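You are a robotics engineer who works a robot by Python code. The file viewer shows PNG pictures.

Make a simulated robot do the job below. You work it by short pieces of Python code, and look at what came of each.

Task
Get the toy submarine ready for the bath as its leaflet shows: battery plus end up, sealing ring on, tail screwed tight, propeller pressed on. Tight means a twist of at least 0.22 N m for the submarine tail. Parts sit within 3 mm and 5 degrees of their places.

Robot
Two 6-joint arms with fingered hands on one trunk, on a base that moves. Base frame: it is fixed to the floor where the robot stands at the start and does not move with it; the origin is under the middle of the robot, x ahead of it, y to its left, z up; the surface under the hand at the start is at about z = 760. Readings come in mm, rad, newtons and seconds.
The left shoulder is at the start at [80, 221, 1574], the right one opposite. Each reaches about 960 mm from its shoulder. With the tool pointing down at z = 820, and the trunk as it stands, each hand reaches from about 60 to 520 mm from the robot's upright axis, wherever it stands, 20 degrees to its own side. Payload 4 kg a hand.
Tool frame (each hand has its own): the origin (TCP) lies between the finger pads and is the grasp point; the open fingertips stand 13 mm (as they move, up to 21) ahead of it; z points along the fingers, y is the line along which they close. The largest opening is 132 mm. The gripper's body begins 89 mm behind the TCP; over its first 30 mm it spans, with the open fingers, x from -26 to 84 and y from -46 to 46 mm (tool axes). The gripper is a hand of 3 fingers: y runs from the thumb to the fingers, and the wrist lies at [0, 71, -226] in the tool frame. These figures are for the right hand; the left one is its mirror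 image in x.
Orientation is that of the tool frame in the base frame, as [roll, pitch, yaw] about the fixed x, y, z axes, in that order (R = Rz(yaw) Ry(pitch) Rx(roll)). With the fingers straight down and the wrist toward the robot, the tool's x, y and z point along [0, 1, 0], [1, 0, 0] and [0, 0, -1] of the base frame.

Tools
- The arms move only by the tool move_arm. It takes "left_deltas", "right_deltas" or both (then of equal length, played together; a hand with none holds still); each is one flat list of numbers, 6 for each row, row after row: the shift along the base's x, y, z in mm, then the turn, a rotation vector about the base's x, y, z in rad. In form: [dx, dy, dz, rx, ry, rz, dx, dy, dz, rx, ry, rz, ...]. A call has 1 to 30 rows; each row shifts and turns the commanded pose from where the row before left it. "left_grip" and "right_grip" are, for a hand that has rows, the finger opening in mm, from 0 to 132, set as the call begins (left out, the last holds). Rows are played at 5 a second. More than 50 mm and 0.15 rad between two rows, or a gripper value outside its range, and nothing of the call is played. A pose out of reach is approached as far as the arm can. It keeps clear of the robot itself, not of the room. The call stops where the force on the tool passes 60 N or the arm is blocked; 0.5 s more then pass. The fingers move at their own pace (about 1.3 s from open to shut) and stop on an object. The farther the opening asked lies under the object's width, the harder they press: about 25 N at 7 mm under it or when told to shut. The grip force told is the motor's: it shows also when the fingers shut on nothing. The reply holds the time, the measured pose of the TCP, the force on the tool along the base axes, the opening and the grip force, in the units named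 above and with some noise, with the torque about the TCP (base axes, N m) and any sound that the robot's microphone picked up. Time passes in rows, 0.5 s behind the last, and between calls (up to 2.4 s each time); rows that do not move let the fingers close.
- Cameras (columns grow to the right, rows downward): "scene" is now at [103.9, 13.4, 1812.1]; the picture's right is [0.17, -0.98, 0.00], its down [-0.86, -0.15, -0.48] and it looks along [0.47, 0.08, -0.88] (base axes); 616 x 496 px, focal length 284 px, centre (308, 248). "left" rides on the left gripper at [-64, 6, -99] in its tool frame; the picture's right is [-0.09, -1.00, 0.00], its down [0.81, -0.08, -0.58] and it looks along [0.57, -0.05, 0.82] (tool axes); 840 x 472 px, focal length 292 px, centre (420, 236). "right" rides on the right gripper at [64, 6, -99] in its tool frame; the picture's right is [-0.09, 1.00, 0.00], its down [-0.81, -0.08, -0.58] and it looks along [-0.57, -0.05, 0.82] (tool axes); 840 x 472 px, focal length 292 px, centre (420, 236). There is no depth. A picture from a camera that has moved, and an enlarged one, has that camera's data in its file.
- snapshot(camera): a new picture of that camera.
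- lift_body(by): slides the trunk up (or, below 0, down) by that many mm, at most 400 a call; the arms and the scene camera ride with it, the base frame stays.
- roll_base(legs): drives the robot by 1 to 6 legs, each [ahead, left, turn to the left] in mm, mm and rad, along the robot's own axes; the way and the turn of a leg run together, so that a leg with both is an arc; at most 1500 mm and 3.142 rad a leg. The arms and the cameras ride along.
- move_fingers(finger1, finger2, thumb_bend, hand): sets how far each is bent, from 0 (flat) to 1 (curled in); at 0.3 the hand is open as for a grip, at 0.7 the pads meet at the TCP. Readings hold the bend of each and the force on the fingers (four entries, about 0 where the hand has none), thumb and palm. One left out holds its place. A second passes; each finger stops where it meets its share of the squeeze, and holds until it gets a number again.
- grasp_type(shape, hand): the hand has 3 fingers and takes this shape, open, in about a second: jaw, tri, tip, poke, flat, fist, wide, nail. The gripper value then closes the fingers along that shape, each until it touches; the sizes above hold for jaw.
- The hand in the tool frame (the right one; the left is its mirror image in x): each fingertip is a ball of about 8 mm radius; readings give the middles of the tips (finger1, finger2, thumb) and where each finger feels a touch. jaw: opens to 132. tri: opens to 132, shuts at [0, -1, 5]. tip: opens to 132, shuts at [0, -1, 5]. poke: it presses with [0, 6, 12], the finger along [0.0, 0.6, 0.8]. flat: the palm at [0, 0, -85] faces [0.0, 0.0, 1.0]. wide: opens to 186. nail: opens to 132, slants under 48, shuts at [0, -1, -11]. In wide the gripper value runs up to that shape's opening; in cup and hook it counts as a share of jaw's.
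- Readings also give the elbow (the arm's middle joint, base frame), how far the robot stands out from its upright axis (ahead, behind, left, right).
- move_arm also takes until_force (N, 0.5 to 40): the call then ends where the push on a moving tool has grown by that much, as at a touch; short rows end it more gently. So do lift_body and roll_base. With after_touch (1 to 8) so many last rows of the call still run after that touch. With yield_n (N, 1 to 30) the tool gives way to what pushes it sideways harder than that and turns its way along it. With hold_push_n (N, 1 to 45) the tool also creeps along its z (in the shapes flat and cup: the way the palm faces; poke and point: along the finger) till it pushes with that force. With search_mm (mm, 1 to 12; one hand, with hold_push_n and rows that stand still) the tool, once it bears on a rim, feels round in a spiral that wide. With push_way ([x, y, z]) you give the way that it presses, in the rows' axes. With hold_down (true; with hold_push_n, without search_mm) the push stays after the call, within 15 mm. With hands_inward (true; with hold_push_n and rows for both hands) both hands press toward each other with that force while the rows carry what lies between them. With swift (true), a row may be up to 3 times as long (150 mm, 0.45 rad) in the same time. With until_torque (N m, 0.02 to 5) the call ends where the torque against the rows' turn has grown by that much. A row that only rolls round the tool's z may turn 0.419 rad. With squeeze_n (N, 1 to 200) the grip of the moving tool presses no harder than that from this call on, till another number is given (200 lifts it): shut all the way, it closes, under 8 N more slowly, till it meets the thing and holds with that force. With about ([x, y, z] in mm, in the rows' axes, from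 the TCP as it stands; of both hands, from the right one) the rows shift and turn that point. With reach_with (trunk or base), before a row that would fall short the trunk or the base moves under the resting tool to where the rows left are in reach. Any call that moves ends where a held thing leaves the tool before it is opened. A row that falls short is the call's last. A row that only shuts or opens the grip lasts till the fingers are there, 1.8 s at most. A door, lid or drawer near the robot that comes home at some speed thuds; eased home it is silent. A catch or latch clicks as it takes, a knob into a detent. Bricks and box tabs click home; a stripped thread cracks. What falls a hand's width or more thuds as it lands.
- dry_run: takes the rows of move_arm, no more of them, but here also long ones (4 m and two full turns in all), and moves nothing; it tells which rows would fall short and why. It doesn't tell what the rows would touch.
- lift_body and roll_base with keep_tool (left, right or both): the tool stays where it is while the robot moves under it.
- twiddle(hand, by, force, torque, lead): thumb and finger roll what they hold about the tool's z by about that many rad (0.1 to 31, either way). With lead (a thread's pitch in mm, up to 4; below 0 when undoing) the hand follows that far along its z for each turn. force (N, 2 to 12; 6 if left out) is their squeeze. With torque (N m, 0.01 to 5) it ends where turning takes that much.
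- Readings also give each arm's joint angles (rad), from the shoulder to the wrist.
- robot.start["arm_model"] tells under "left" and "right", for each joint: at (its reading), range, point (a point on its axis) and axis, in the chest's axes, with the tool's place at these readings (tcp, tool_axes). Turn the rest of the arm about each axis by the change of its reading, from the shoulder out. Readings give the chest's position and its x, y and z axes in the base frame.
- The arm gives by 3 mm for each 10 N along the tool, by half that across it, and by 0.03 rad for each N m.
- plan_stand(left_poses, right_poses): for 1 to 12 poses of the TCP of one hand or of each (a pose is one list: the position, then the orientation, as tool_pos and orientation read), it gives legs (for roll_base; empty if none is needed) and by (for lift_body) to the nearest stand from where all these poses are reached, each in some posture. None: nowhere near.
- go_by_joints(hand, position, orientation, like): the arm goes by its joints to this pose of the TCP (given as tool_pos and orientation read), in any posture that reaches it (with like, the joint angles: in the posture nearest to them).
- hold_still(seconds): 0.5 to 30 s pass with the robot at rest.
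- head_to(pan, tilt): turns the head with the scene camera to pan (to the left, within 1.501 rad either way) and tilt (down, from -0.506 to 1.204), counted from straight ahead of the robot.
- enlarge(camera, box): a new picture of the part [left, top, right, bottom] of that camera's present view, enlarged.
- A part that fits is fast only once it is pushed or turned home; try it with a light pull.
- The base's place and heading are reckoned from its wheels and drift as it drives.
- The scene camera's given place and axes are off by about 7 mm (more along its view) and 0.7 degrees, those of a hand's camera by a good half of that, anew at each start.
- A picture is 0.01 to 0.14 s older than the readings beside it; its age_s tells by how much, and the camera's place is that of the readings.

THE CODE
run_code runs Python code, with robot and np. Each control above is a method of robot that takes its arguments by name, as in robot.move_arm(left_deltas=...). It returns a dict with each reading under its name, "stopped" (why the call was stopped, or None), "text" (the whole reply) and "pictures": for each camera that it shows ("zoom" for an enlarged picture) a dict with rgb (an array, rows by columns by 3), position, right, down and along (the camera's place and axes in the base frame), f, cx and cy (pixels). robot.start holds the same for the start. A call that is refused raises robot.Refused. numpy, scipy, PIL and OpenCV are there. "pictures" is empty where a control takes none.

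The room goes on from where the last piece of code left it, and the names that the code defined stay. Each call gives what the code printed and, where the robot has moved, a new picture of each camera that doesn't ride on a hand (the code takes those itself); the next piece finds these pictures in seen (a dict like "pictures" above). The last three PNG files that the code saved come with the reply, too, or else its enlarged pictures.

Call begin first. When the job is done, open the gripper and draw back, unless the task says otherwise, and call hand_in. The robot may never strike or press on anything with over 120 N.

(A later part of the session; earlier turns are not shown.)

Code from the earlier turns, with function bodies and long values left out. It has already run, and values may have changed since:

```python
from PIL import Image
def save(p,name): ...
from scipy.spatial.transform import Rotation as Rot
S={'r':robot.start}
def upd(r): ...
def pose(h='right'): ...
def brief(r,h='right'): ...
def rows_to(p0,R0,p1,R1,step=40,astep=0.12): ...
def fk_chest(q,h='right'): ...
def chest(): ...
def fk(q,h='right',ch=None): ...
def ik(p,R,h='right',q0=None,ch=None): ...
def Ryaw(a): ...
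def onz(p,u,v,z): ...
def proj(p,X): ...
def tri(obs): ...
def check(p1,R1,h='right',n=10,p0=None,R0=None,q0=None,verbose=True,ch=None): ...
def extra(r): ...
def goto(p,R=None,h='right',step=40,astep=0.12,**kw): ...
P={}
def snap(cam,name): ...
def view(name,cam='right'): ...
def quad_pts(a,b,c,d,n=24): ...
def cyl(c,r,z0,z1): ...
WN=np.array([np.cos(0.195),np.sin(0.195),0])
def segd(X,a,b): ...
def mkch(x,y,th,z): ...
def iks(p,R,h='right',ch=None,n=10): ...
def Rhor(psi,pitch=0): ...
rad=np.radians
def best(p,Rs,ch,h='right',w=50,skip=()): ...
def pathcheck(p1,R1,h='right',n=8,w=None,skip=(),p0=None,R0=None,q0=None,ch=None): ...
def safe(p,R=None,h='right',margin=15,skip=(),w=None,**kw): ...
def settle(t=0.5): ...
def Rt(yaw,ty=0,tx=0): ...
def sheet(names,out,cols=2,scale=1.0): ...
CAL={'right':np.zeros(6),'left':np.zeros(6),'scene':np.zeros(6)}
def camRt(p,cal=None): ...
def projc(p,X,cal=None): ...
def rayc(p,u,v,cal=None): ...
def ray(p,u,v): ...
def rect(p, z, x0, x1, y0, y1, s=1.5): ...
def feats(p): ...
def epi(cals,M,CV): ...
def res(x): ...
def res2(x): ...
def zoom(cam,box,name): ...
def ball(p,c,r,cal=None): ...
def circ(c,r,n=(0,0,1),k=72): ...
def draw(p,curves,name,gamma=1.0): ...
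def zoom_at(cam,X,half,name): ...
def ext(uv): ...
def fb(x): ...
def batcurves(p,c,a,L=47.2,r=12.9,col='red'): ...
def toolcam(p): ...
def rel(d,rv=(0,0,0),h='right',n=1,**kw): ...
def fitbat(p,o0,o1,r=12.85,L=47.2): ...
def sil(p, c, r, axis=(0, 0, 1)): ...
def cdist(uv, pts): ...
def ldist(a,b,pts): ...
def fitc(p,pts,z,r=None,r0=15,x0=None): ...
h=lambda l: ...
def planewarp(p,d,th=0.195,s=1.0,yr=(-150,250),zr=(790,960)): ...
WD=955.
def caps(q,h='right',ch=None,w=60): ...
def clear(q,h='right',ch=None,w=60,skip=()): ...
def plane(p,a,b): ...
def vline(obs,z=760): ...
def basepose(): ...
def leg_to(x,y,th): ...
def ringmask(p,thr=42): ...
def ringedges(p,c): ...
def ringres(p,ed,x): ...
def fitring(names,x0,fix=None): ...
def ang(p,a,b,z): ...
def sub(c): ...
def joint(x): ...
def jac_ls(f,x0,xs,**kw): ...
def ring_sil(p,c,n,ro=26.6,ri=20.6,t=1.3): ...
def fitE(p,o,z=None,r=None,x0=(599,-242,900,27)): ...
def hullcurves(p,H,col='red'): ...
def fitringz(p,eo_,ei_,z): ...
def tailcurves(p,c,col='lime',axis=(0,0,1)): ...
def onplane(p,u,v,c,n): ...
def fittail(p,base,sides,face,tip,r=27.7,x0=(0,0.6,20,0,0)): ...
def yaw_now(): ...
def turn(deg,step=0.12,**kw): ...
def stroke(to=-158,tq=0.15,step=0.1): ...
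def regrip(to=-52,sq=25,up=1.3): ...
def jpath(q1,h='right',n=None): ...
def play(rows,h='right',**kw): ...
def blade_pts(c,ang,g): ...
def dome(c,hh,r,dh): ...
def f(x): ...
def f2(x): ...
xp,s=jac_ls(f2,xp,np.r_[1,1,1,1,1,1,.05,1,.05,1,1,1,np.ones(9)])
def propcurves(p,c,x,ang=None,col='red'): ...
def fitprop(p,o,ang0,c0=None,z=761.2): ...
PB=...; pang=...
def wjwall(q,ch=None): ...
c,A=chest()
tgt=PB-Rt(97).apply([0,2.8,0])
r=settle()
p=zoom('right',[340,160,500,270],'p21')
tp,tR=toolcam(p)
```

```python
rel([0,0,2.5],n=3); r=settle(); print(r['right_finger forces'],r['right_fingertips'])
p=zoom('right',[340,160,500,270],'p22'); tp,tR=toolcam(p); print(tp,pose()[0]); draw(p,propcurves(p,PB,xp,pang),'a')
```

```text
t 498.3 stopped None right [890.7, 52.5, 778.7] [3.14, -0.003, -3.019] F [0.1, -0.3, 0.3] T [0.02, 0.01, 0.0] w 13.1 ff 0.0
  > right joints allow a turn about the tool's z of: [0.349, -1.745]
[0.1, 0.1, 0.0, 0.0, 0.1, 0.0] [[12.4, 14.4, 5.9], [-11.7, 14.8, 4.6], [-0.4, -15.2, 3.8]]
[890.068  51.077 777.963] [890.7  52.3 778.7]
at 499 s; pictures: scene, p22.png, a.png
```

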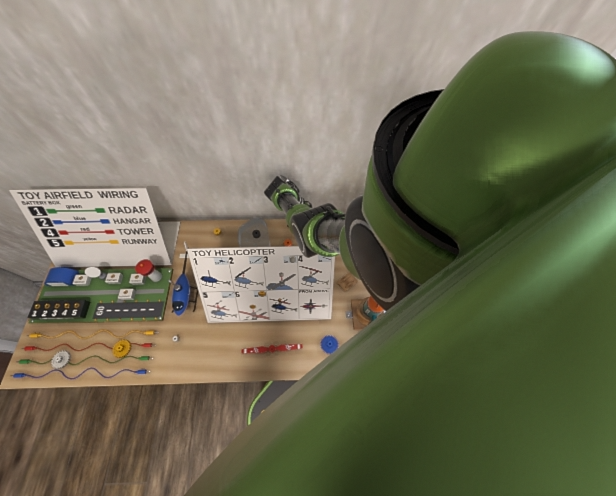

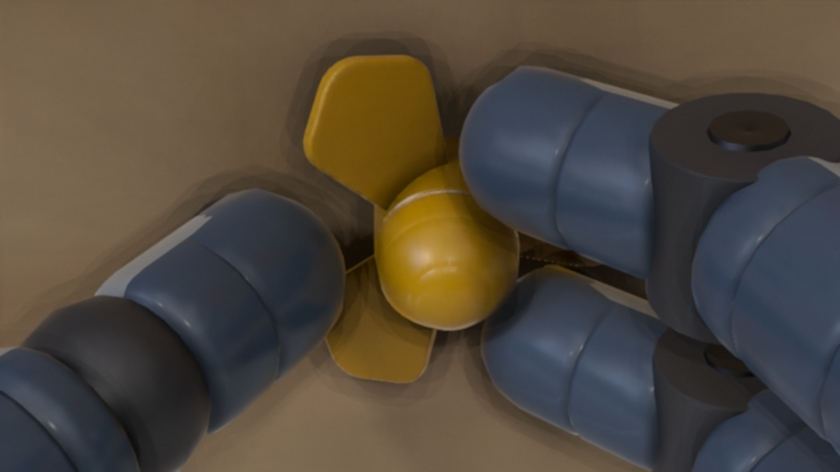

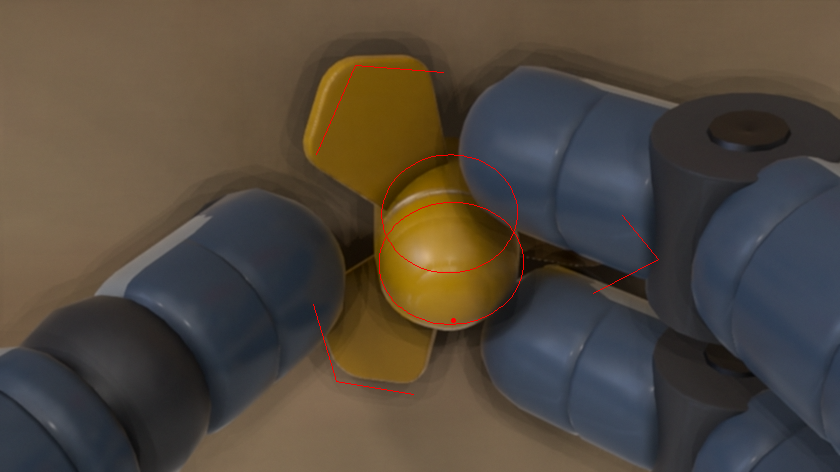

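```python
rel([0,0,0],n=3,right_grip=9); r=rel([0,0,-1.0],n=2); r=settle(); print(r['right_finger forces'],r['right_fingertips'])
p=zoom('right',[340,160,500,270],'p23')
r=rel([0,0,0],n=4,right_grip=0,squeeze_n=4); r=settle(); brief(r); print(r['right_fingertips'],r['right_finger forces'])
p=zoom('right',[340,160,500,270],'p24'); print(toolcam(p)[0])
r=rel([0,0,4],n=4); r=settle(4); brief(r); print(r['right_fingertips'],r['right_finger forces'])
p=zoom('right',[340,160,500,270],'p25')
```

```text
t 500.1 stopped None right [890.8, 52.3, 778.8] [3.14, -0.001, -3.019] F [0.3, -1.3, 0.0] T [-0.01, -0.01, -0.01] w 10.3 ff 0.0
  > right joints allow a turn about the tool's z of: [0.349, -1.745]
t 501.0 stopped None right [891.5, 51.9, 778.1] [3.14, -0.001, -3.021] F [-0.4, 0.4, -0.2] T [0.0, 0.0, -0.04] w 9.6 ff 0.1
  > right joints allow a turn about the tool's z of: [0.349, -1.745]
[0.1, 0.3, 0.1, 0.1, 0.0, 0.1] [[12.4, 11.6, 5.3], [-11.7, 13.4, 4.5], [0.2, -14.2, 3.4]]
t 502.5 stopped None right [891.1, 51.8, 778.2] [3.14, -0.001, -3.019] F [-0.3, 0.1, -0.1] T [-0.01, 0.0, 0.0] w 6.1 ff 4.0
  > right joints allow a turn about the tool's z of: [0.349, -1.745]
t 503.0 stopped None right [891.0, 51.6, 778.3] [3.14, -0.001, -3.019] F [-0.3, 0.9, -0.3] T [0.02, 0.0, -0.01] w 6.0 ff 4.5
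[[11.7, 11.2, 4.8], [-11.4, 11.9, 5.1], [0.4, -11.3, 3.7]] [1.9, 2.2, 0.1, 0.0, 4.0, 0.1]
[890.245  51.634 777.476]
t 504.1 stopped None right [890.3, 51.7, 781.7] [3.14, -0.001, -3.021] F [-0.4, -1.2, 0.3] T [0.01, -0.01, 0.0] w 6.0 ff 4.5
  > right joints allow a turn about the tool's z of: [0.349, -1.745]
t 508.1 stopped None right [890.3, 51.9, 781.7] [3.14, -0.001, -3.019] F [-0.3, 1.0, -0.2] T [0.0, 0.0, 0.0] w 5.5 ff 3.9
[[12.1, 9.5, 5.1], [-11.4, 11.9, 5.1], [0.4, -11.3, 3.7]] [1.9, 2.3, 0.0, 0.0, 4.3, 0.0]
at 508 s; pictures: scene, p23.png, p24.png, p25.png
```

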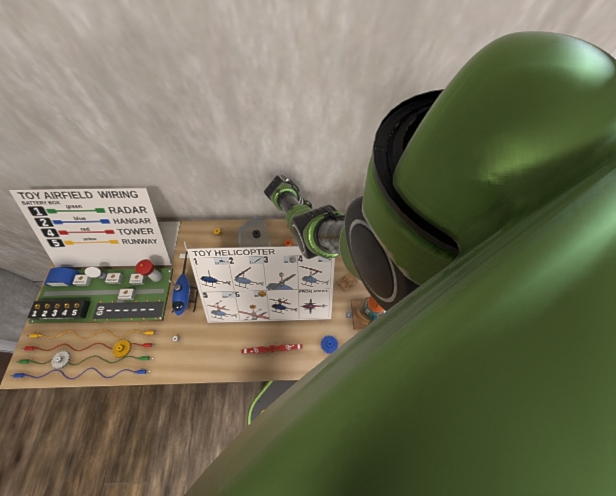

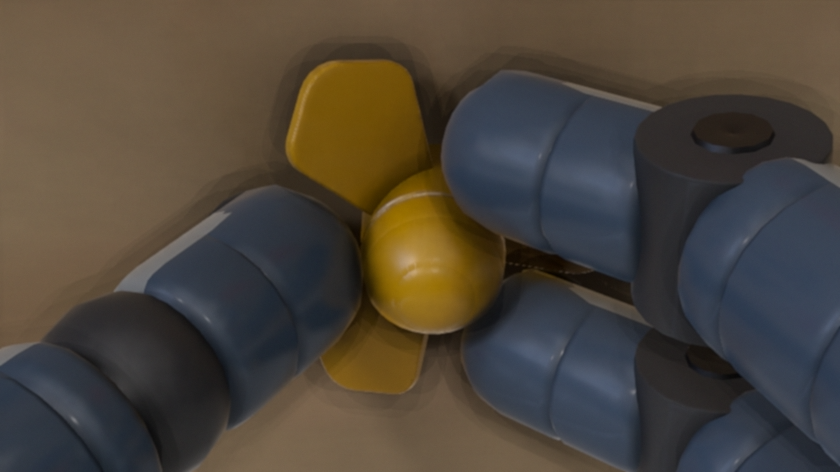

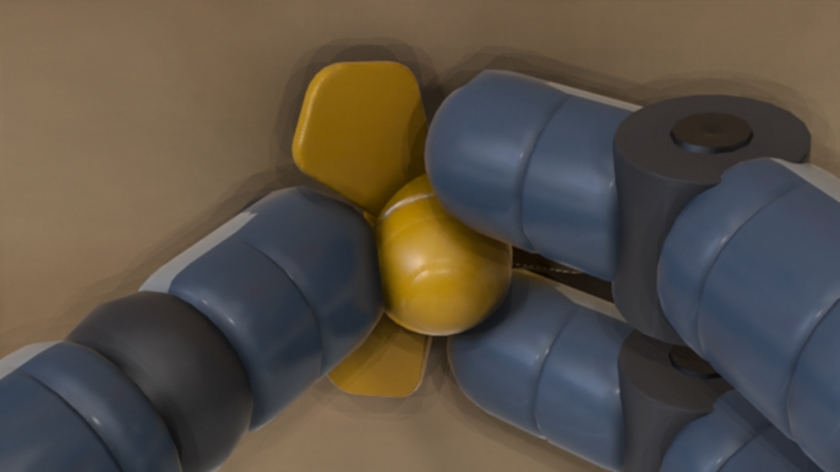

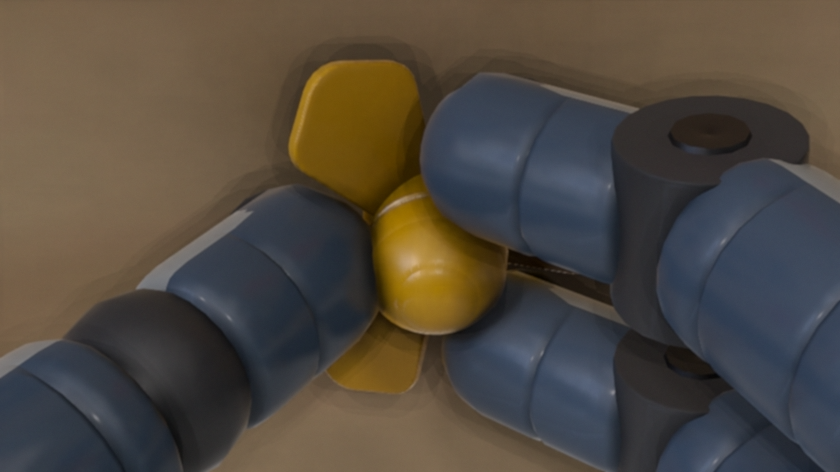

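```python
r=settle(15); brief(r); print(r['right_fingertips'],r['right_finger forces'])
p=zoom('right',[340,160,500,270],'p26')
```

```text
t 523.1 stopped None right [890.3, 51.9, 781.7] [3.14, -0.001, -3.019] F [0.4, 0.6, -0.1] T [0.0, 0.01, -0.02] w 5.4 ff 4.1
[[12.1, 9.5, 5.1], [-11.4, 11.9, 5.1], [0.4, -11.3, 3.7]] [1.8, 2.3, 0.0, 0.0, 4.0, 0.1]
at 523 s; pictures: scene, p26.png
```

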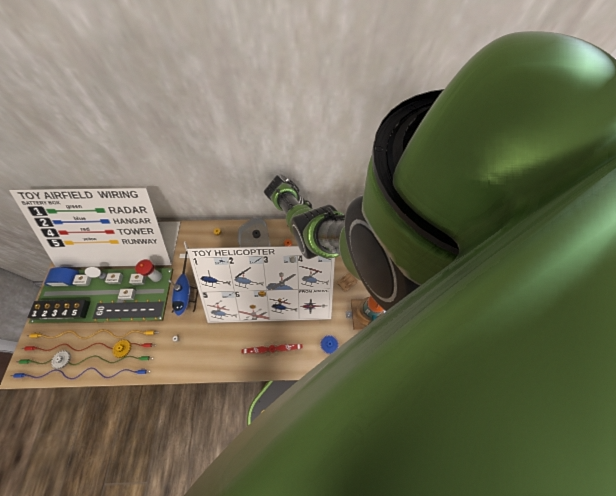

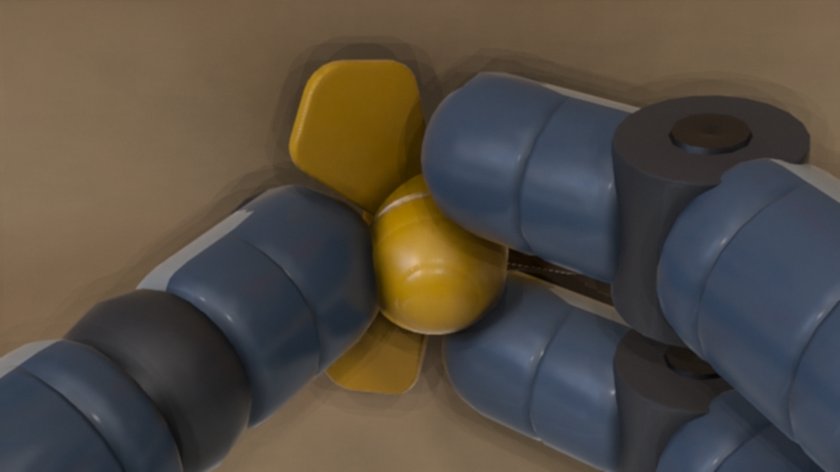

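```python
rel([-4,0,25],n=4)
safe([878,35,850],Rt(110),step=15,w=8)
safe([868,0,910],Rt(112),step=20,w=8)
safe([850,-60,1000],Rt(112),step=25,w=8)
r=safe([800,-150,1060],Rt(112),step=25,w=8); print(r['right_fingertips'],r['right_finger forces'])
zoom('right',[340,160,500,270],'p27')
for st in [(19,-24,0.196,1578),(-20,-30,0.196,1578),(40,-120,0.196,1560),(60,-200,0.196,1560)]:
    ch=mkch(st[0]-4,*st[1:]); 
    for a in (53,173):
        out=[]
        for z in (982,1020):
            q,e=ik(np.array([597,-239,z]),Rt(a),'right',np.array([.1,.3,0,1.3,-.6,-1.6,-rad(a-12)]),ch); out.append((round(float(e),1),q.round(2).tolist()))
        print(st,a,out)
```

```text
t 524.4 stopped None right [885.3, 50.5, 806.7] [3.14, -0.001, -3.019] F [0.6, -0.2, 0.4] T [-0.01, -0.01, 0.0] w 5.4 ff 3.9
  > right joints allow a turn about the tool's z of: [4.189, -1.745]
t 525.6 stopped None right [878.4, 36.0, 849.2] [3.138, -0.002, -2.792] F [0.4, -0.1, -0.1] T [0.01, 0.04, 0.0] w 5.4 ff 3.9
  > right joints allow a turn about the tool's z of: [1.047, -1.571]
t 526.8 stopped None right [867.5, -0.6, 910.4] [3.135, 0.0, -2.758] F [0.7, -0.6, 0.7] T [0.02, -0.01, -0.03] w 5.4 ff 4.0
  > right joints allow a turn about the tool's z of: [0.524, -1.396]
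t 528.2 stopped None right [850.8, -57.5, 999.3] [-3.135, 0.001, -2.758] F [0.2, 0.9, -0.4] T [0.01, 0.0, -0.02] w 5.4 ff 4.3
  > right joints allow a turn about the tool's z of: [0.175, -1.222]
t 529.8 stopped None right [799.4, -152.2, 1061.7] [-3.14, 0.003, -2.758] F [-0.5, -0.1, 0.5] T [0.02, 0.0, -0.02] w 5.3 ff 4.0
  > right joints allow a turn about the tool's z of: [0.175, -1.047]
[[12.1, 9.5, 5.1], [-11.4, 11.9, 5.1], [0.4, -11.3, 3.7]] [1.8, 2.7, 0.1, 0.0, 3.7, 0.0]
(19, -24, 0.196, 1578) 53 [(6.9, [0.11, 0.34, 0.0, 1.23, -0.56, -2.01, -0.98]), (32.9, [0.13, 0.33, 0.0, 1.32, -0.58, -2.01, -1.05])]
(19, -24, 0.196, 1578) 173 [(1.5, [0.2, 0.02, 0.0, 1.67, -0.09, -1.0, -3.0]), (3.7, [0.2, 0.03, 0.0, 1.77, -0.1, -1.11, -3.0])]
(-20, -30, 0.196, 1578) 53 [(0.0, [0.1, 0.47, 0.0, 1.05, -0.55, -1.98, -0.94]), (18.9, [0.11, 0.47, 0.0, 1.12, -0.57, -2.01, -1.0])]
(-20, -30, 0.196, 1578) 173 [(0.0, [0.19, 0.13, 0.0, 1.54, -0.1, -0.98, -2.99]), (0.2, [0.19, 0.13, 0.0, 1.65, -0.09, -1.09, -3.0])]
(40, -120, 0.196, 1560) 53 [(47.1, [-0.06, 0.33, 0.0, 1.22, -0.47, -2.01, -0.81]), (74.1, [-0.05, 0.3, 0.0, 1.34, -0.49, -2.01, -0.87])]
(40, -120, 0.196, 1560) 173 [(0.0, [-0.05, -0.0, 0.0, 1.75, -0.26, -1.1, -2.74]), (0.0, [-0.05, 0.01, 0.0, 1.84, -0.25, -1.2, -2.77])]
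(60, -200, 0.196, 1560) 53 [(61.1, [-0.23, 0.41, 0.0, 1.07, -0.36, -2.01, -0.61]), (90.3, [-0.21, 0.37, 0.0, 1.19, -0.39, -2.01, -0.66])]
(60, -200, 0.196, 1560) 173 [(0.0, [-0.26, 0.02, 0.0, 1.72, -0.39, -1.16, -2.51]), (0.0, [-0.26, 0.03, 0.0, 1.82, -0.38, -1.26, -2.56])]
at 530 s; pictures: scene, p27.png
```

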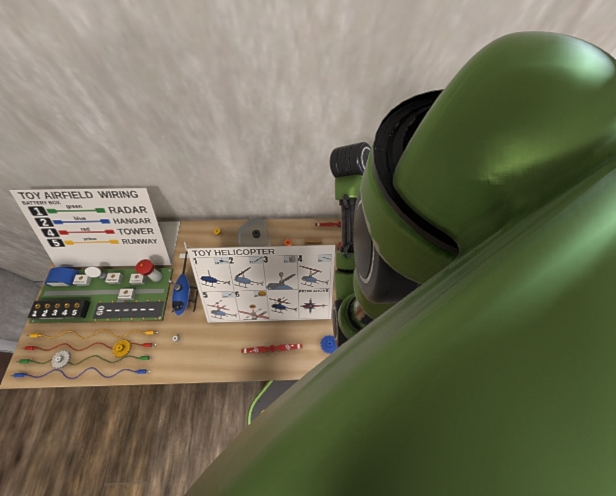

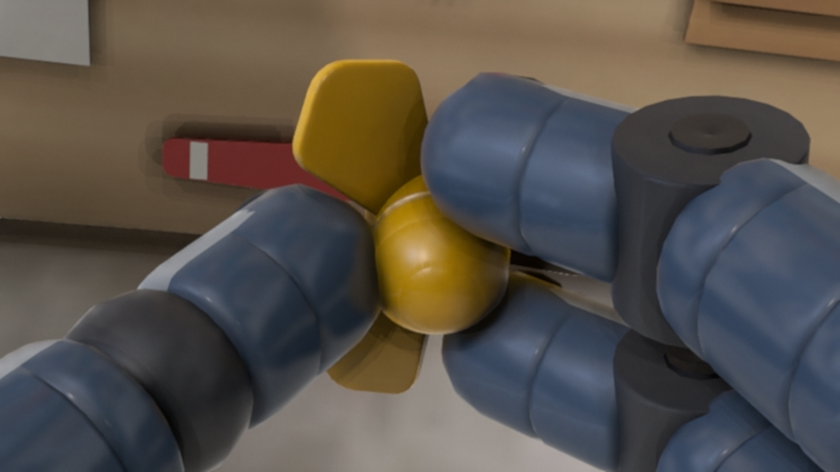

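```python
r=upd(robot.roll_base(legs=[leg_to(110,-110,0.196)],keep_tool='right')); brief(r); extra(r); print(basepose(),r['right_finger forces'])
safe([680,-230,1060],Rt(135),step=25,w=8)
r=upd(robot.lift_body(by=1560-chest()[0][2],keep_tool='right')); brief(r); extra(r)
r=upd(robot.roll_base(legs=[leg_to(45,-130,0.196)],keep_tool='right')); brief(r); extra(r); print(basepose(),r['right_finger forces'])
r=upd(robot.head_to(pan=-0.3,tilt=1.0))
r=safe([600,-240,1035],Rt(170),step=20,w=8); settle(); print(r['right_joint angles'],r['left_tool_pos'],r['left_joint angles'])
view('v'); zoom('right',[340,130,500,270],'p28')
```

```text
t 537.2 stopped None right [801.5, -152.5, 1060.7] [3.138, -0.006, -2.756] F [0.0, -0.5, -0.5] T [0.04, 0.0, -0.01] w 5.3 ff 4.2
[ 109.6   -111.3      0.196] [1.7, 2.8, 0.0, 0.0, 3.6, 0.1]
t 538.9 stopped None right [679.4, -229.1, 1061.0] [3.141, 0.006, -2.355] F [0.7, 0.0, 0.6] T [0.0, -0.02, 0.02] w 5.3 ff 3.8
  > right joints allow a turn about the tool's z of: [0.524, -0.698]
t 540.3 stopped None right [678.2, -230.4, 1060.3] [3.141, 0.004, -2.357] F [0.6, -0.2, -0.4] T [-0.02, 0.0, 0.04] w 5.3 ff 3.8
t 542.8 stopped None right [679.7, -230.4, 1062.0] [3.141, 0.004, -2.357] F [0.0, -1.1, -0.6] T [0.0, 0.02, 0.01] w 5.3 ff 3.9
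[  47.4   -127.8      0.201] [1.8, 2.9, 0.0, 0.0, 3.6, 0.0]
t 545.8 stopped None right [598.9, -240.2, 1033.5] [3.141, -0.005, -1.746] F [0.4, -0.4, -0.1] T [0.01, 0.01, 0.0] w 5.2 ff 4.2
  > right joints allow a turn about the tool's z of: [1.396, -0.175]
[-0.072, 0.009, 0.0, 1.888, -0.297, -1.264, -2.702] [83.9, 574.8, 1135.0] [1.267, -0.099, 0.0, 2.169, -0.579, -1.257, -1.824]
at 546 s; pictures: scene, v.png, p28.png
```

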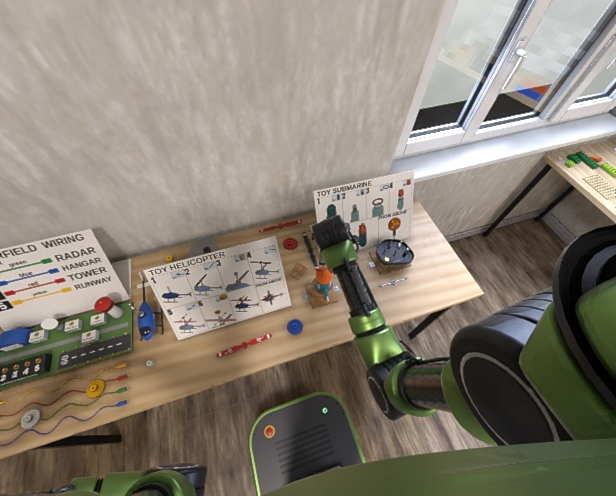

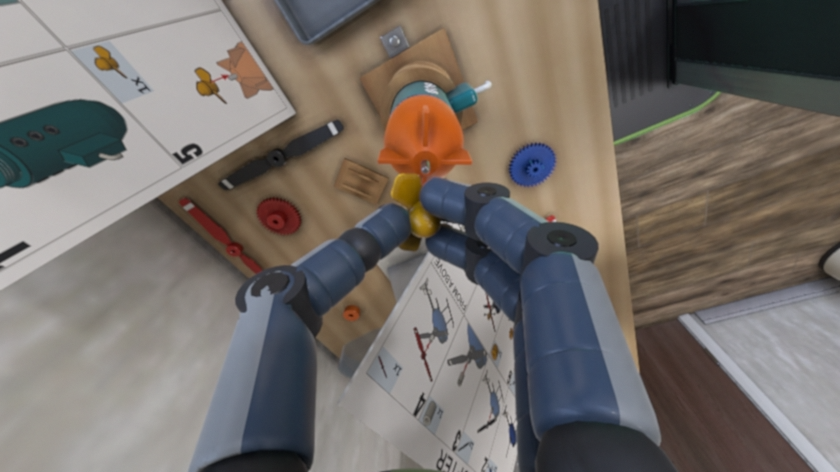

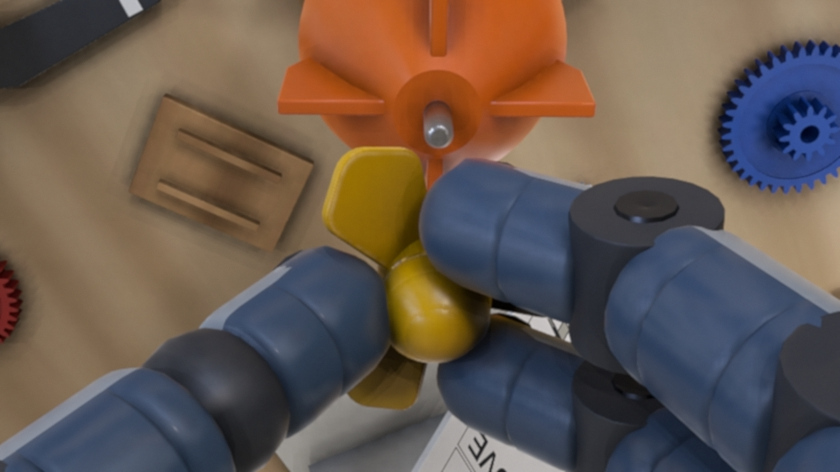

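```python
pl=view('vl','left'); Rl,tl=camRt(pl,np.zeros(6)); MRl=pl['tR'].inv()*Rot.from_matrix(Rl); MTl=np.array([-64,6,-99.]); print(MRl.as_matrix(),pl['tR'].inv().apply(tl-pl['tp']))
def segseg(a,b,c,d):
    X=c+np.linspace(0,1,12)[:,None]*(d-c); return segd(X,a,b)
def armclear(ql,qr=None,wl=60):
    qr=S['r']['right_joint angles'] if qr is None else qr
    A_=caps(ql,'left',None,wl); B_=caps(qr,'right',None,8)
    return min((round(float(segseg(a,b,c,d)-r1-r2)),k1,k2) for k1,(a,b,r1) in A_.items() for k2,(c,d,r2) in B_.items())
T=np.array([598,-240,978.]); qr,_=ik(np.array([600,-240,985.]),Rt(172))
res=[]; ql0=np.array(S['r']['left_joint angles'])
for phi in (140,155,170):
  for roll in (-90,-45,0,45,90,135,180):
    for off in (10,28):
        C=T+215*np.array([np.cos(rad(phi)),np.sin(rad(phi)),0])+[0,0,-3]
        z=(T-C)/np.linalg.norm(T-C); x=np.cross([0,0,-1.],z); x/=np.linalg.norm(x); y=np.cross(z,x)
        Rc=Rot.from_matrix(np.array([x,y,z]).T)*Rot.from_euler('z',rad(roll))*Rot.from_euler('x',-rad(off))
        Rtool=Rc*MRl.inv(); pt=C-Rtool.apply(MTl)
        for q0 in ([-.5,.1,0,1.3,-.6,-1.2,-1.8],[-.5,.1,0,1.3,.6,-1.0,0.5]):
            q,e=ik(pt,Rtool,'left',np.array(q0))
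            if e<1: res.append((phi,roll,off,q.round(2).tolist(),clear(q,'left',None,60)[0],armclear(q,qr))); break
for x in res: print(x)
```

```text
[[-0.093  0.814  0.574]
 [-0.996 -0.076 -0.053]
 [ 0.001 -0.576  0.817]] [ -64.691    5.723 -100.779]
(140, 45, 10, [-0.34, 0.34, 0.0, 0.43, 1.59, -1.19, -1.71], (50, 'th', 'hull'), (46, 'f1', 'f2b'))
(140, 45, 28, [-0.35, 0.09, 0.0, 0.9, 1.42, -0.96, -1.23], (60, 'th', 'hull'), (73, 'f1', 'f2b'))
(140, 90, 10, [-0.38, 0.03, 0.0, 1.22, 0.93, -0.84, -1.51], (51, 'th', 'hull'), (34, 'f2', 'f2b'))
(140, 90, 28, [-0.43, -0.08, 0.0, 1.34, 0.77, -0.58, -1.15], (74, 'th', 'hull'), (54, 'f1', 'f2b'))
(140, 135, 10, [-0.6, -0.12, 0.0, 1.54, -0.06, -0.55, -1.08], (57, 'th', 'hull'), (25, 'f2', 'f2b'))
(140, 135, 28, [-0.64, -0.18, 0.0, 1.54, -0.67, -0.36, -0.29], (81, 'th', 'hull'), (42, 'f1', 'f2b'))
(140, 180, 10, [-0.89, -0.14, 0.0, 1.51, -1.39, -0.7, -0.35], (61, 'th', 'hull'), (36, 'f2', 'f2b'))
(140, 180, 28, [-0.89, -0.18, 0.0, 1.45, -1.88, -0.73, 0.29], (80, 'f1', 'hull'), (45, 'f2', 'f2b'))
(155, 0, 28, [-0.71, 0.25, 0.0, 0.32, 2.45, -1.16, -1.37], (66, 'f2', 'hull'), (79, 'f1', 'f2'))
(155, 45, 10, [-0.53, 0.09, 0.0, 0.81, 1.85, -0.85, -1.62], (50, 'th', 'hull'), (41, 'f1', 'f2b'))
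(155, 45, 28, [-0.6, -0.06, 0.0, 1.08, 1.66, -0.54, -1.18], (60, 'th', 'hull'), (66, 'f1', 'f2b'))
(155, 90, 10, [-0.59, -0.11, 0.0, 1.37, 0.68, -0.52, -1.0], (51, 'th', 'hull'), (28, 'f2', 'f2b'))
(155, 90, 28, [-0.7, -0.18, 0.0, 1.44, -0.03, -0.37, -0.08], (74, 'th', 'hull'), (48, 'f1', 'f2b'))
(155, 135, 10, [-0.84, -0.14, 0.0, 1.57, -0.64, -0.74, -0.28], (57, 'th', 'hull'), (25, 'f2', 'f2b'))
(155, 135, 28, [-0.94, -0.18, 0.0, 1.53, -1.1, -0.8, 0.35], (81, 'th', 'hull'), (40, 'f1', 'f2b'))
(155, 180, 10, [-1.11, -0.04, 0.0, 1.41, -1.36, -1.17, -0.24], (61, 'th', 'hull'), (36, 'f2', 'f1b'))
(155, 180, 28, [-1.15, -0.07, 0.0, 1.34, -1.65, -1.22, 0.17], (81, 'f1', 'hull'), (47, 'f2', 'f1b'))
(170, 45, 10, [-0.8, 0.02, 0.0, 0.89, 2.48, -0.48, -1.99], (50, 'th', 'hull'), (39, 'f1', 'f2b'))
(170, 45, 28, [-0.92, -0.07, 0.0, 1.09, -0.06, 0.13, 0.82], (60, 'th', 'hull'), (62, 'f1', 'f2b'))
(170, 90, 10, [-0.86, -0.13, 0.0, 1.4, -0.26, -0.39, 0.2], (51, 'th', 'hull'), (26, 'f2', 'f2b'))
(170, 90, 28, [-1.01, -0.15, 0.0, 1.41, -0.82, -0.63, 0.98], (74, 'th', 'hull'), (45, 'f1', 'f2b'))
(170, 135, 10, [-1.07, -0.07, 0.0, 1.49, -0.86, -1.07, 0.17], (57, 'th', 'hull'), (26, 'f2', 'f1b'))
(170, 135, 28, [-1.17, -0.06, 0.0, 1.42, -1.12, -1.24, 0.59], (81, 'th', 'hull'), (40, 'f2', 'f2b'))
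(170, 180, 10, [-1.25, 0.14, 0.0, 1.2, -1.3, -1.54, -0.12], (61, 'th', 'hull'), (-6, 'wj', 'fore0'))
(170, 180, 28, [-1.3, 0.13, 0.0, 1.11, -1.53, -1.61, 0.19], (81, 'f1', 'hull'), (33, 'wj', 'fore0'))
at 546 s; pictures: vl.png
```

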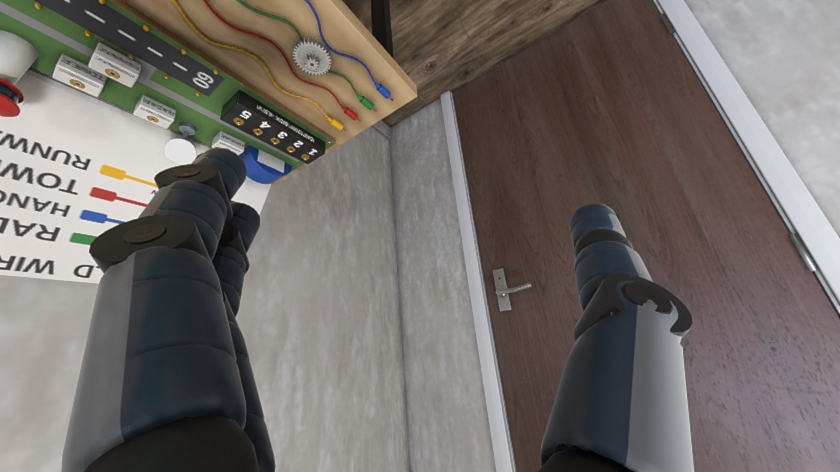

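```python
def leftpose(phi,roll,off,dist=215,dz=-3):
    C=T+dist*np.array([np.cos(rad(phi)),np.sin(rad(phi)),0])+[0,0,dz]
    z=(T-C)/np.linalg.norm(T-C); x=np.cross([0,0,-1.],z); x/=np.linalg.norm(x); y=np.cross(z,x)
    Rc=Rot.from_matrix(np.array([x,y,z]).T)*Rot.from_euler('z',rad(roll))*Rot.from_euler('x',-rad(off))
    Rtool=Rc*MRl.inv(); return C-Rtool.apply(MTl),Rtool
pt,Rtool=leftpose(150,90,22,220)
qL,e=ik(pt,Rtool,'left',np.array([-.6,-.1,0,1.4,.3,-.5,-.5])); print(pt,qL,e,clear(qL,'left',None,40),armclear(qL,qr,40))
qmid=np.array([-0.2,-0.15,0,1.9,qL[4],-0.7,qL[6]])
for a,b in ((ql0,qmid),(qmid,qL)):
    print([(clear(a+(b-a)*s_,'left',None,60)[0],armclear(a+(b-a)*s_)[0]) for s_ in np.linspace(0,1,7)])
rowsL,cm=jpath(qmid,'left')
print(robot.dry_run(left_deltas=[float(x) for x in rowsL.ravel()])['text'][-600:])
```

```text
[ 523.646 -150.86   976.414] [-0.558 -0.149  0.     1.409  0.573 -0.462 -0.849] 2.6298348812769344e-12 [(68, 'th', 'hull'), (75, 'f1', 'hull')] (48, 'f1', 'f2b')
[((362, 'upper', 'table'), 317), ((362, 'upper', 'table'), 315), ((256, 'f1', 'heli'), 313), ((166, 'f1', 'heli'), 313), ((117, 'thb', 'heli'), 315), ((112, 'thb', 'heli'), 263), ((130, 'thb', 'heli'), 159)]
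[((130, 'thb', 'heli'), 159), ((111, 'thb', 'heli'), 136), ((104, 'thb', 'heli'), 109), ((102, 'thb', 'heli'), 86), ((97, 'th', 'hull'), 72), ((72, 'th', 'hull'), 55), ((69, 'th', 'hull'), 65)]
rows 16 max 63.837241193594785 0.14901211358059352 (95, 'th', 'heli') end [ 611.256   -6.023 1203.521]
every row is in reach
left fingertips at the last pose, as now bent (base frame): [[587.0, -22.0, 1270.0], [598.0, -1.0, 1275.0], [642.0, -3.0, 1133.0]]
at 546 s; pictures: scene
```

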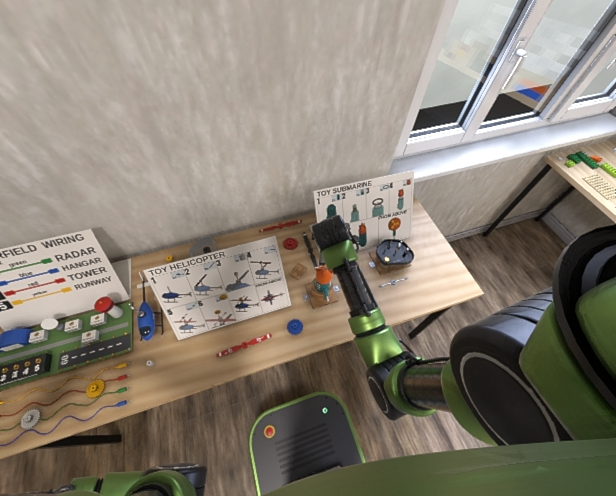

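```python
rowsL,cm=jpath(qmid,'left',n=24)
r=play(rowsL,'left',left_grip=40)
assert not r['stopped'] and 'out of reach' not in r['text']
rowsL,cm=jpath(qL,'left',n=16)
r=play(rowsL,'left'); r=settle(); brief(r,'left'); brief(r)
view('vl','left'); zoom_at('left',T+[0,0,18],80,'l1')
```

```text
rows 24 max 42.57700024633816 0.09950472826462169 (96, 'th', 'heli') end [ 611.256   -6.023 1203.521]
t 551.7 stopped None left [612.6, -5.5, 1203.2] [1.29, -0.214, 1.087] F [0.1, 0.3, -0.1] T [0.01, -0.02, -0.01] w 38.7 ff 0.0
  > left joints allow a turn about the tool's z of: [0.698, -3.316]
[-0.201, -0.152, 0.0, 1.906, 0.571, -0.7, -0.85]
rows 16 max 18.11570296204452 0.023579795788641042 (68, 'th', 'hull') end [ 522.796 -151.01   976.646]
t 555.4 stopped None left [527.3, -148.7, 973.0] [1.564, -0.093, 0.82] F [0.7, -0.1, 0.2] T [0.02, 0.01, 0.02] w 38.7 ff 0.2
  > left joints allow a turn about the tool's z of: [0.349, -2.618]
[-0.555, -0.147, 0.0, 1.405, 0.567, -0.464, -0.841]
t 555.9 stopped None left [527.4, -148.8, 972.9] [1.566, -0.093, 0.82] F [1.2, 0.1, 0.0] T [-0.03, 0.03, -0.01] w 38.7 ff 0.1
t 555.9 stopped None right [601.4, -240.7, 1034.2] [3.141, -0.005, -1.746] F [0.8, -0.1, -0.5] T [-0.01, -0.03, -0.02] w 5.5 ff 3.7
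at 556 s; pictures: scene, vl.png, tmp_left.png, l1.png
```

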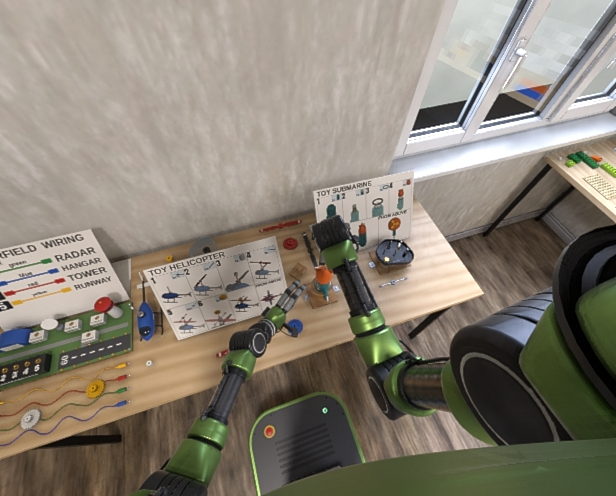

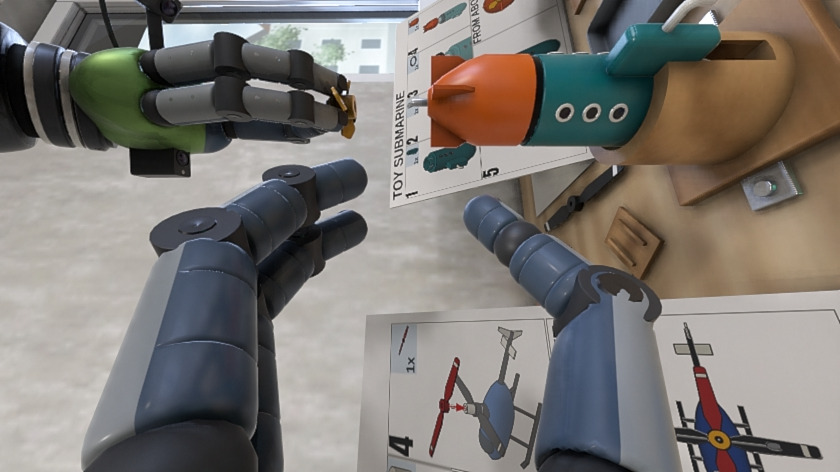

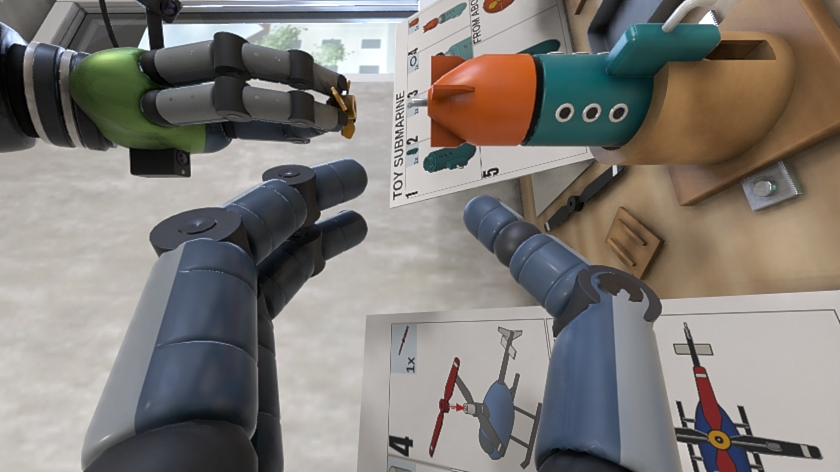

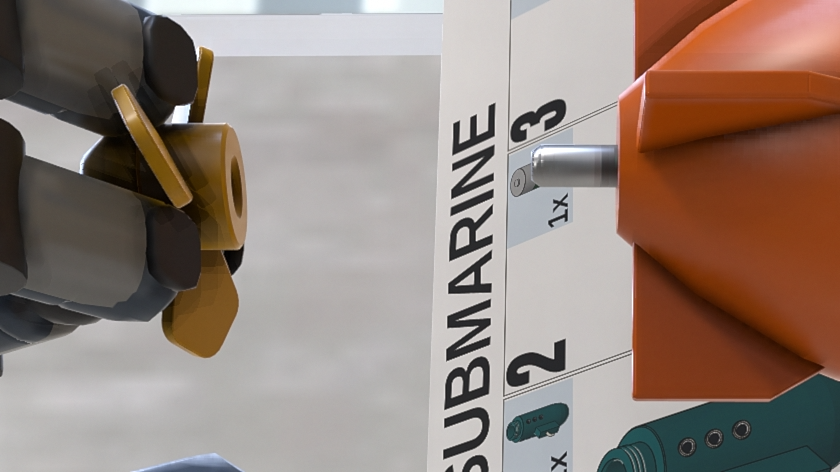

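```python
def lzoom(name,box=None,gamma=0.8):
    p=zoom('left',box or [352,62,472,142],name)
    a=np.asarray(p['rgb']).astype(float); im=Image.fromarray((255*(a/255)**gamma).astype(np.uint8)); im.save(name+'.png'); return p
rel([0,0,-22],[0,0,0],n=4,until_force=2.5); settle()
pl=lzoom('l2',[345,68,465,138]); pr=zoom('right',[355,150,495,260],'p29')
print({k:pl[k] for k in('position','right','down','along','f','cx','cy')})
```

```text
t 557.6 stopped None right [601.4, -239.5, 1011.7] [3.141, -0.005, -1.746] F [-0.1, 1.4, 0.6] T [0.0, 0.0, -0.01] w 5.5 ff 4.0
  > right joints allow a turn about the tool's z of: [1.396, -0.175]
{'position': array([ 410. , -130. ,  974.1]), 'right': array([ 0.004, -0.005, -1.   ]), 'down': array([ 0.139,  0.99 , -0.004]), 'along': array([ 0.99 , -0.139,  0.005]), 'f': 1971.9, 'cx': 521.1, 'cy': 1132.8}
at 558 s; pictures: scene, l2.png, p29.png
```

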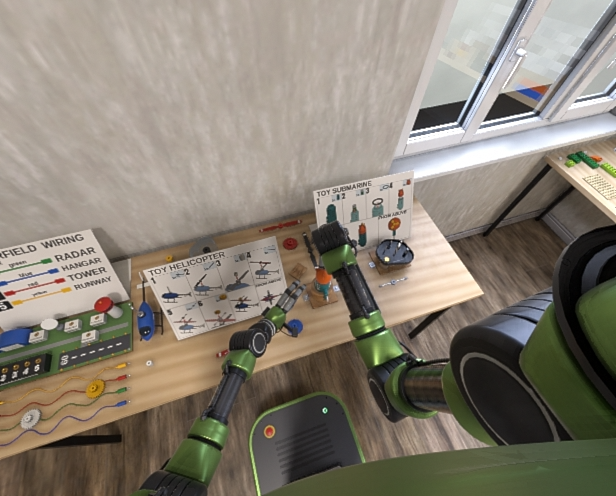

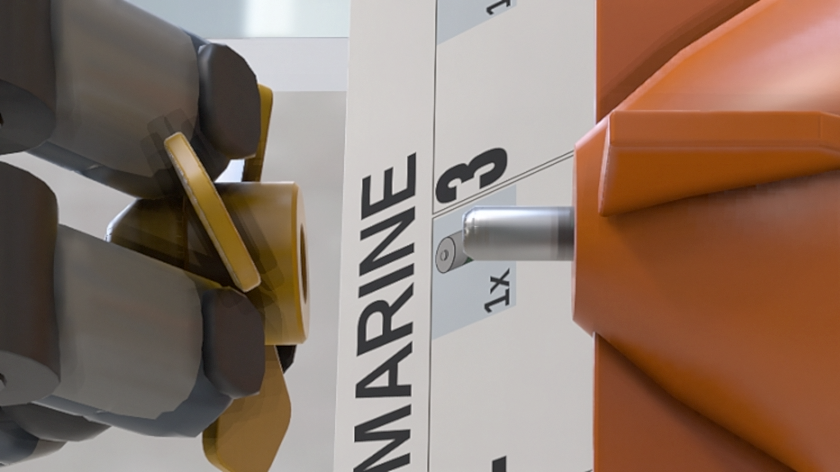

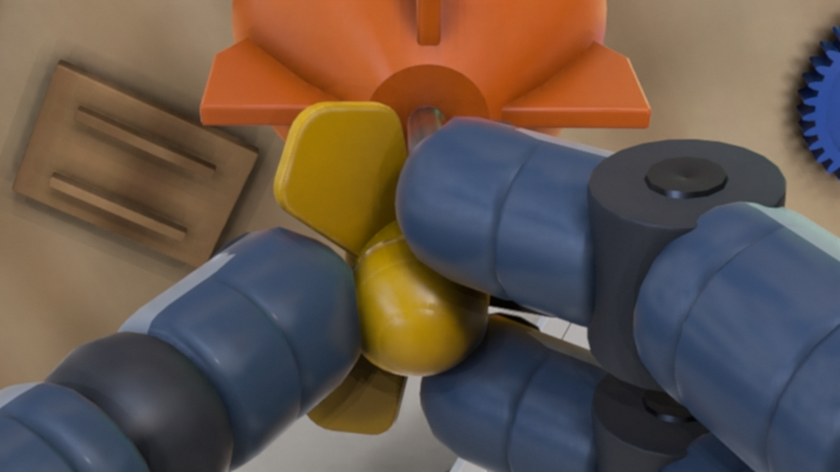

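```python
def prop_model(c,Rp,ang):
    hh,r,dh=xp[3:6]; z0=np.zeros(3)
    W=lambda X:c+Rp.apply(X)
    return dict(bot=W(circ(z0,r,k=120)),top=W(circ(z0+[0,0,hh],r,k=120)),dome=W(dome(z0,hh,r,dh)),B=[W(blade_pts(z0,ang-b*2*np.pi/3,xp[7:12])) for b in range(3)],ax=Rp.apply([0,0,1.]))
# shaft from the right camera (top face of known radius) and the left one
def fshaft(x):
    F=x[:3]; out=[]
    e=ext(projc(P['p28'],circ(F,7.85,k=120))); out+=[e['l']-397,e['r']-477,e['t']-70]
    out+=list(projc(P['p28'],F+[0,0,10.8])[0]-(438,135))
    out+=[(x[2]-967)/0.5]
    return np.array(out)
F28,s=jac_ls(fshaft,np.array([598,-240,967.]),np.ones(3)); print('face by p28',F28,s.fun.round(1))
def fshaft2(x):
    F=np.array([x[0],x[1],967.]); e=ext(projc(P['p29'],circ(F,7.85,k=120))); return np.array([e['l']-371,e['r']-488,e['t']-65,ext(projc(P['p29'],circ(F,2.4)))['t']-107])
F29,s=jac_ls(fshaft2,np.array([598,-240.]),np.ones(2)); F29=np.r_[F29,967]; print('face by p29',F29,s.fun.round(1))
def leftcal(pl,F,base,top):
    f=lambda x:np.r_[projc(pl,F,np.r_[x[:2],0,0,0,x[2]])[0]-base,projc(pl,F+[0,0,10.8],np.r_[x[:2],0,0,0,x[2]])[0]-top,x[2]/0.01]
    x,s=jac_ls(f,np.zeros(3),np.array([1,1,.01])); print('left cal',x,s.fun.round(1)); return np.r_[x[:2],0,0,0,x[2]]
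CAL['left']=leftcal(pl,F29,(574,233.5),(464,233.5))
print('shaft dia',53/np.abs(np.diff(sil(pl,F29+[0,0,5],1.0)[:,1]))[0]*2,'hub dia',162/np.abs(np.diff(sil(pl,F29+[0,0,27],1.0)[:,1]))[0]*2)
def fp(x):
    c=x[:3]; m=prop_model(c,Rot.from_rotvec([x[3],x[4],0]),x[5]); out=[]
    s0=sil(pl,c,xp[4],m['ax']); s0=s0[np.argsort(s0[:,1])]; s1=sil(pl,c+8*m['ax'],xp[4],m['ax']); s1=s1[np.argsort(s1[:,1])]
    out+=[s0[0,0]-297,s0[1,0]-305,(s0[0,1]+s0[1,1]-182-343.5)/2,(s1[0,1]-s0[0,1]-0.0),ext(projc(pl,m['bot']))['r']-310,(ext(projc(pl,m['dome']))['l']-106)/3]
    e=ext(projc(pr,m['dome'])); out+=[e['l']-356,e['r']-488,e['b']-376]
    uv=projc(pr,m['B'][2]); out+=list((uv[0]-(385,103))/3)+list((uv[1]-(313,103))/3)+list((uv[2]-(277,188))/3)
    uv=projc(pr,m['B'][1]); out+=list((uv[1]-(322,430))/4)+list((uv[2]-(388,433))/4)
    return np.array(out)
xq,s=jac_ls(fp,np.array([598,-238,995,0,0,rad(163)]),np.array([1,1,1,.02,.02,.05])); print(xq,np.degrees(xq[3:]),s.fun.round(1)); print('rel',xq[:3]-F29)
m=prop_model(xq[:3],Rot.from_rotvec([xq[3],xq[4],0]),xq[5])
for p_,n_ in((pl,'a'),(pr,'b')): draw(p_,[(projc(p_,m[k]),'red') for k in('bot','top')]+[(projc(p_,b),'red') for b in m['B']]+[(projc(p_,circ(F29,7.85)),'lime'),(projc(p_,circ(F29+[0,0,10.8],2.4)),'lime')],n_,0.8)
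```

```text
face by p28 [ 596.251 -242.502  966.323] [-4.1  4.3 -1.1 -0.1  1.4 -1.4]
face by p29 [ 595.721 -240.615  967.   ] [-4.2  4.2  0.1  0.1]
left cal [3.136 7.266 0.001] [-1.6  0.1  1.6 -0.1  0.1]
shaft dia 4.874088766021487 hub dia 14.905120621789221
[ 597.699 -238.77   994.536    0.023    0.005    2.879] [  1.308   0.288 164.981] [ 2.7 -1.4 -2.5 -1.5  0.8  0.7 -7.2  5.1  2.3  4.5  1.  -1.3  0.7  0.1  2.5 -0.2 -1.6  2.2 -0.3]
rel [ 1.978  1.844 27.536]
at 558 s; pictures: a.png, b.png
```

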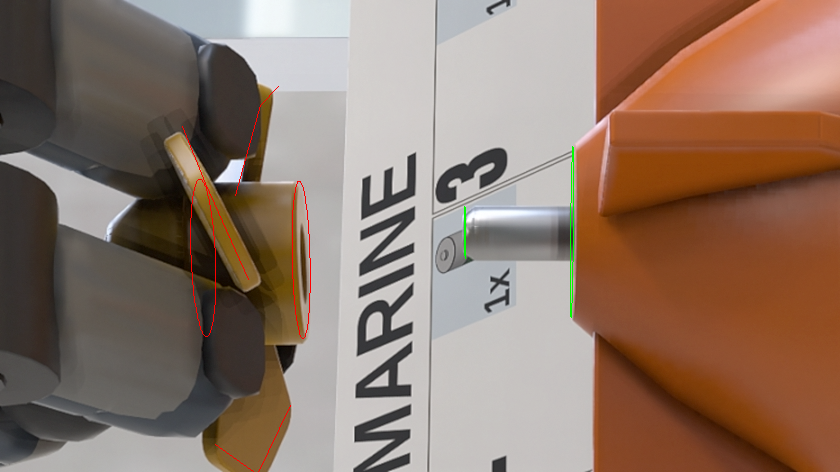

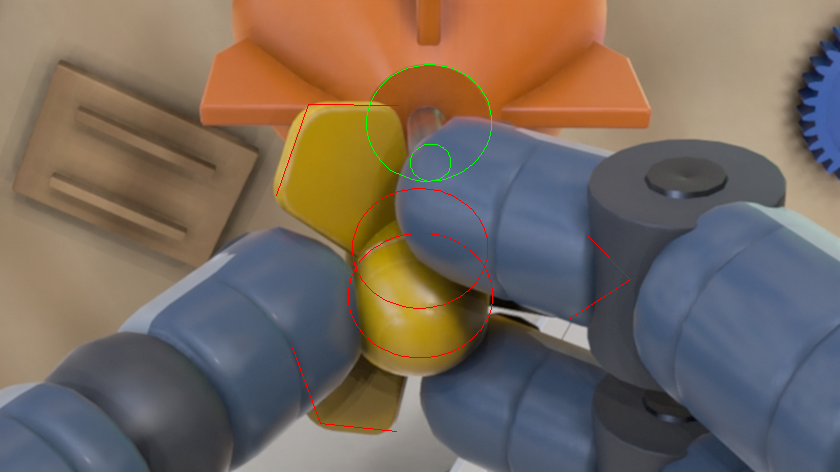

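```python
tp,tR=toolcam(pr); ab=xq[:3]-tp; print(ab)
rel([-1.65,-2.05,-13.5],[-0.015,0,-0.025],n=6,until_force=2.5,about=[float(x) for x in ab]); settle()
pl=lzoom('l3',[370,75,460,126]); pr=zoom('right',[355,150,495,260],'p30')
```

```text
[ -2.969   0.588 -17.519]
t 559.8 stopped None right [599.0, -242.1, 998.7] [-3.138, -0.02, -1.772] F [-0.6, 0.2, 0.6] T [0.0, 0.02, 0.01] w 4.5 ff 4.3
  > right joints allow a turn about the tool's z of: [1.396, -0.175]
at 560 s; pictures: scene, l3.png, p30.png
```

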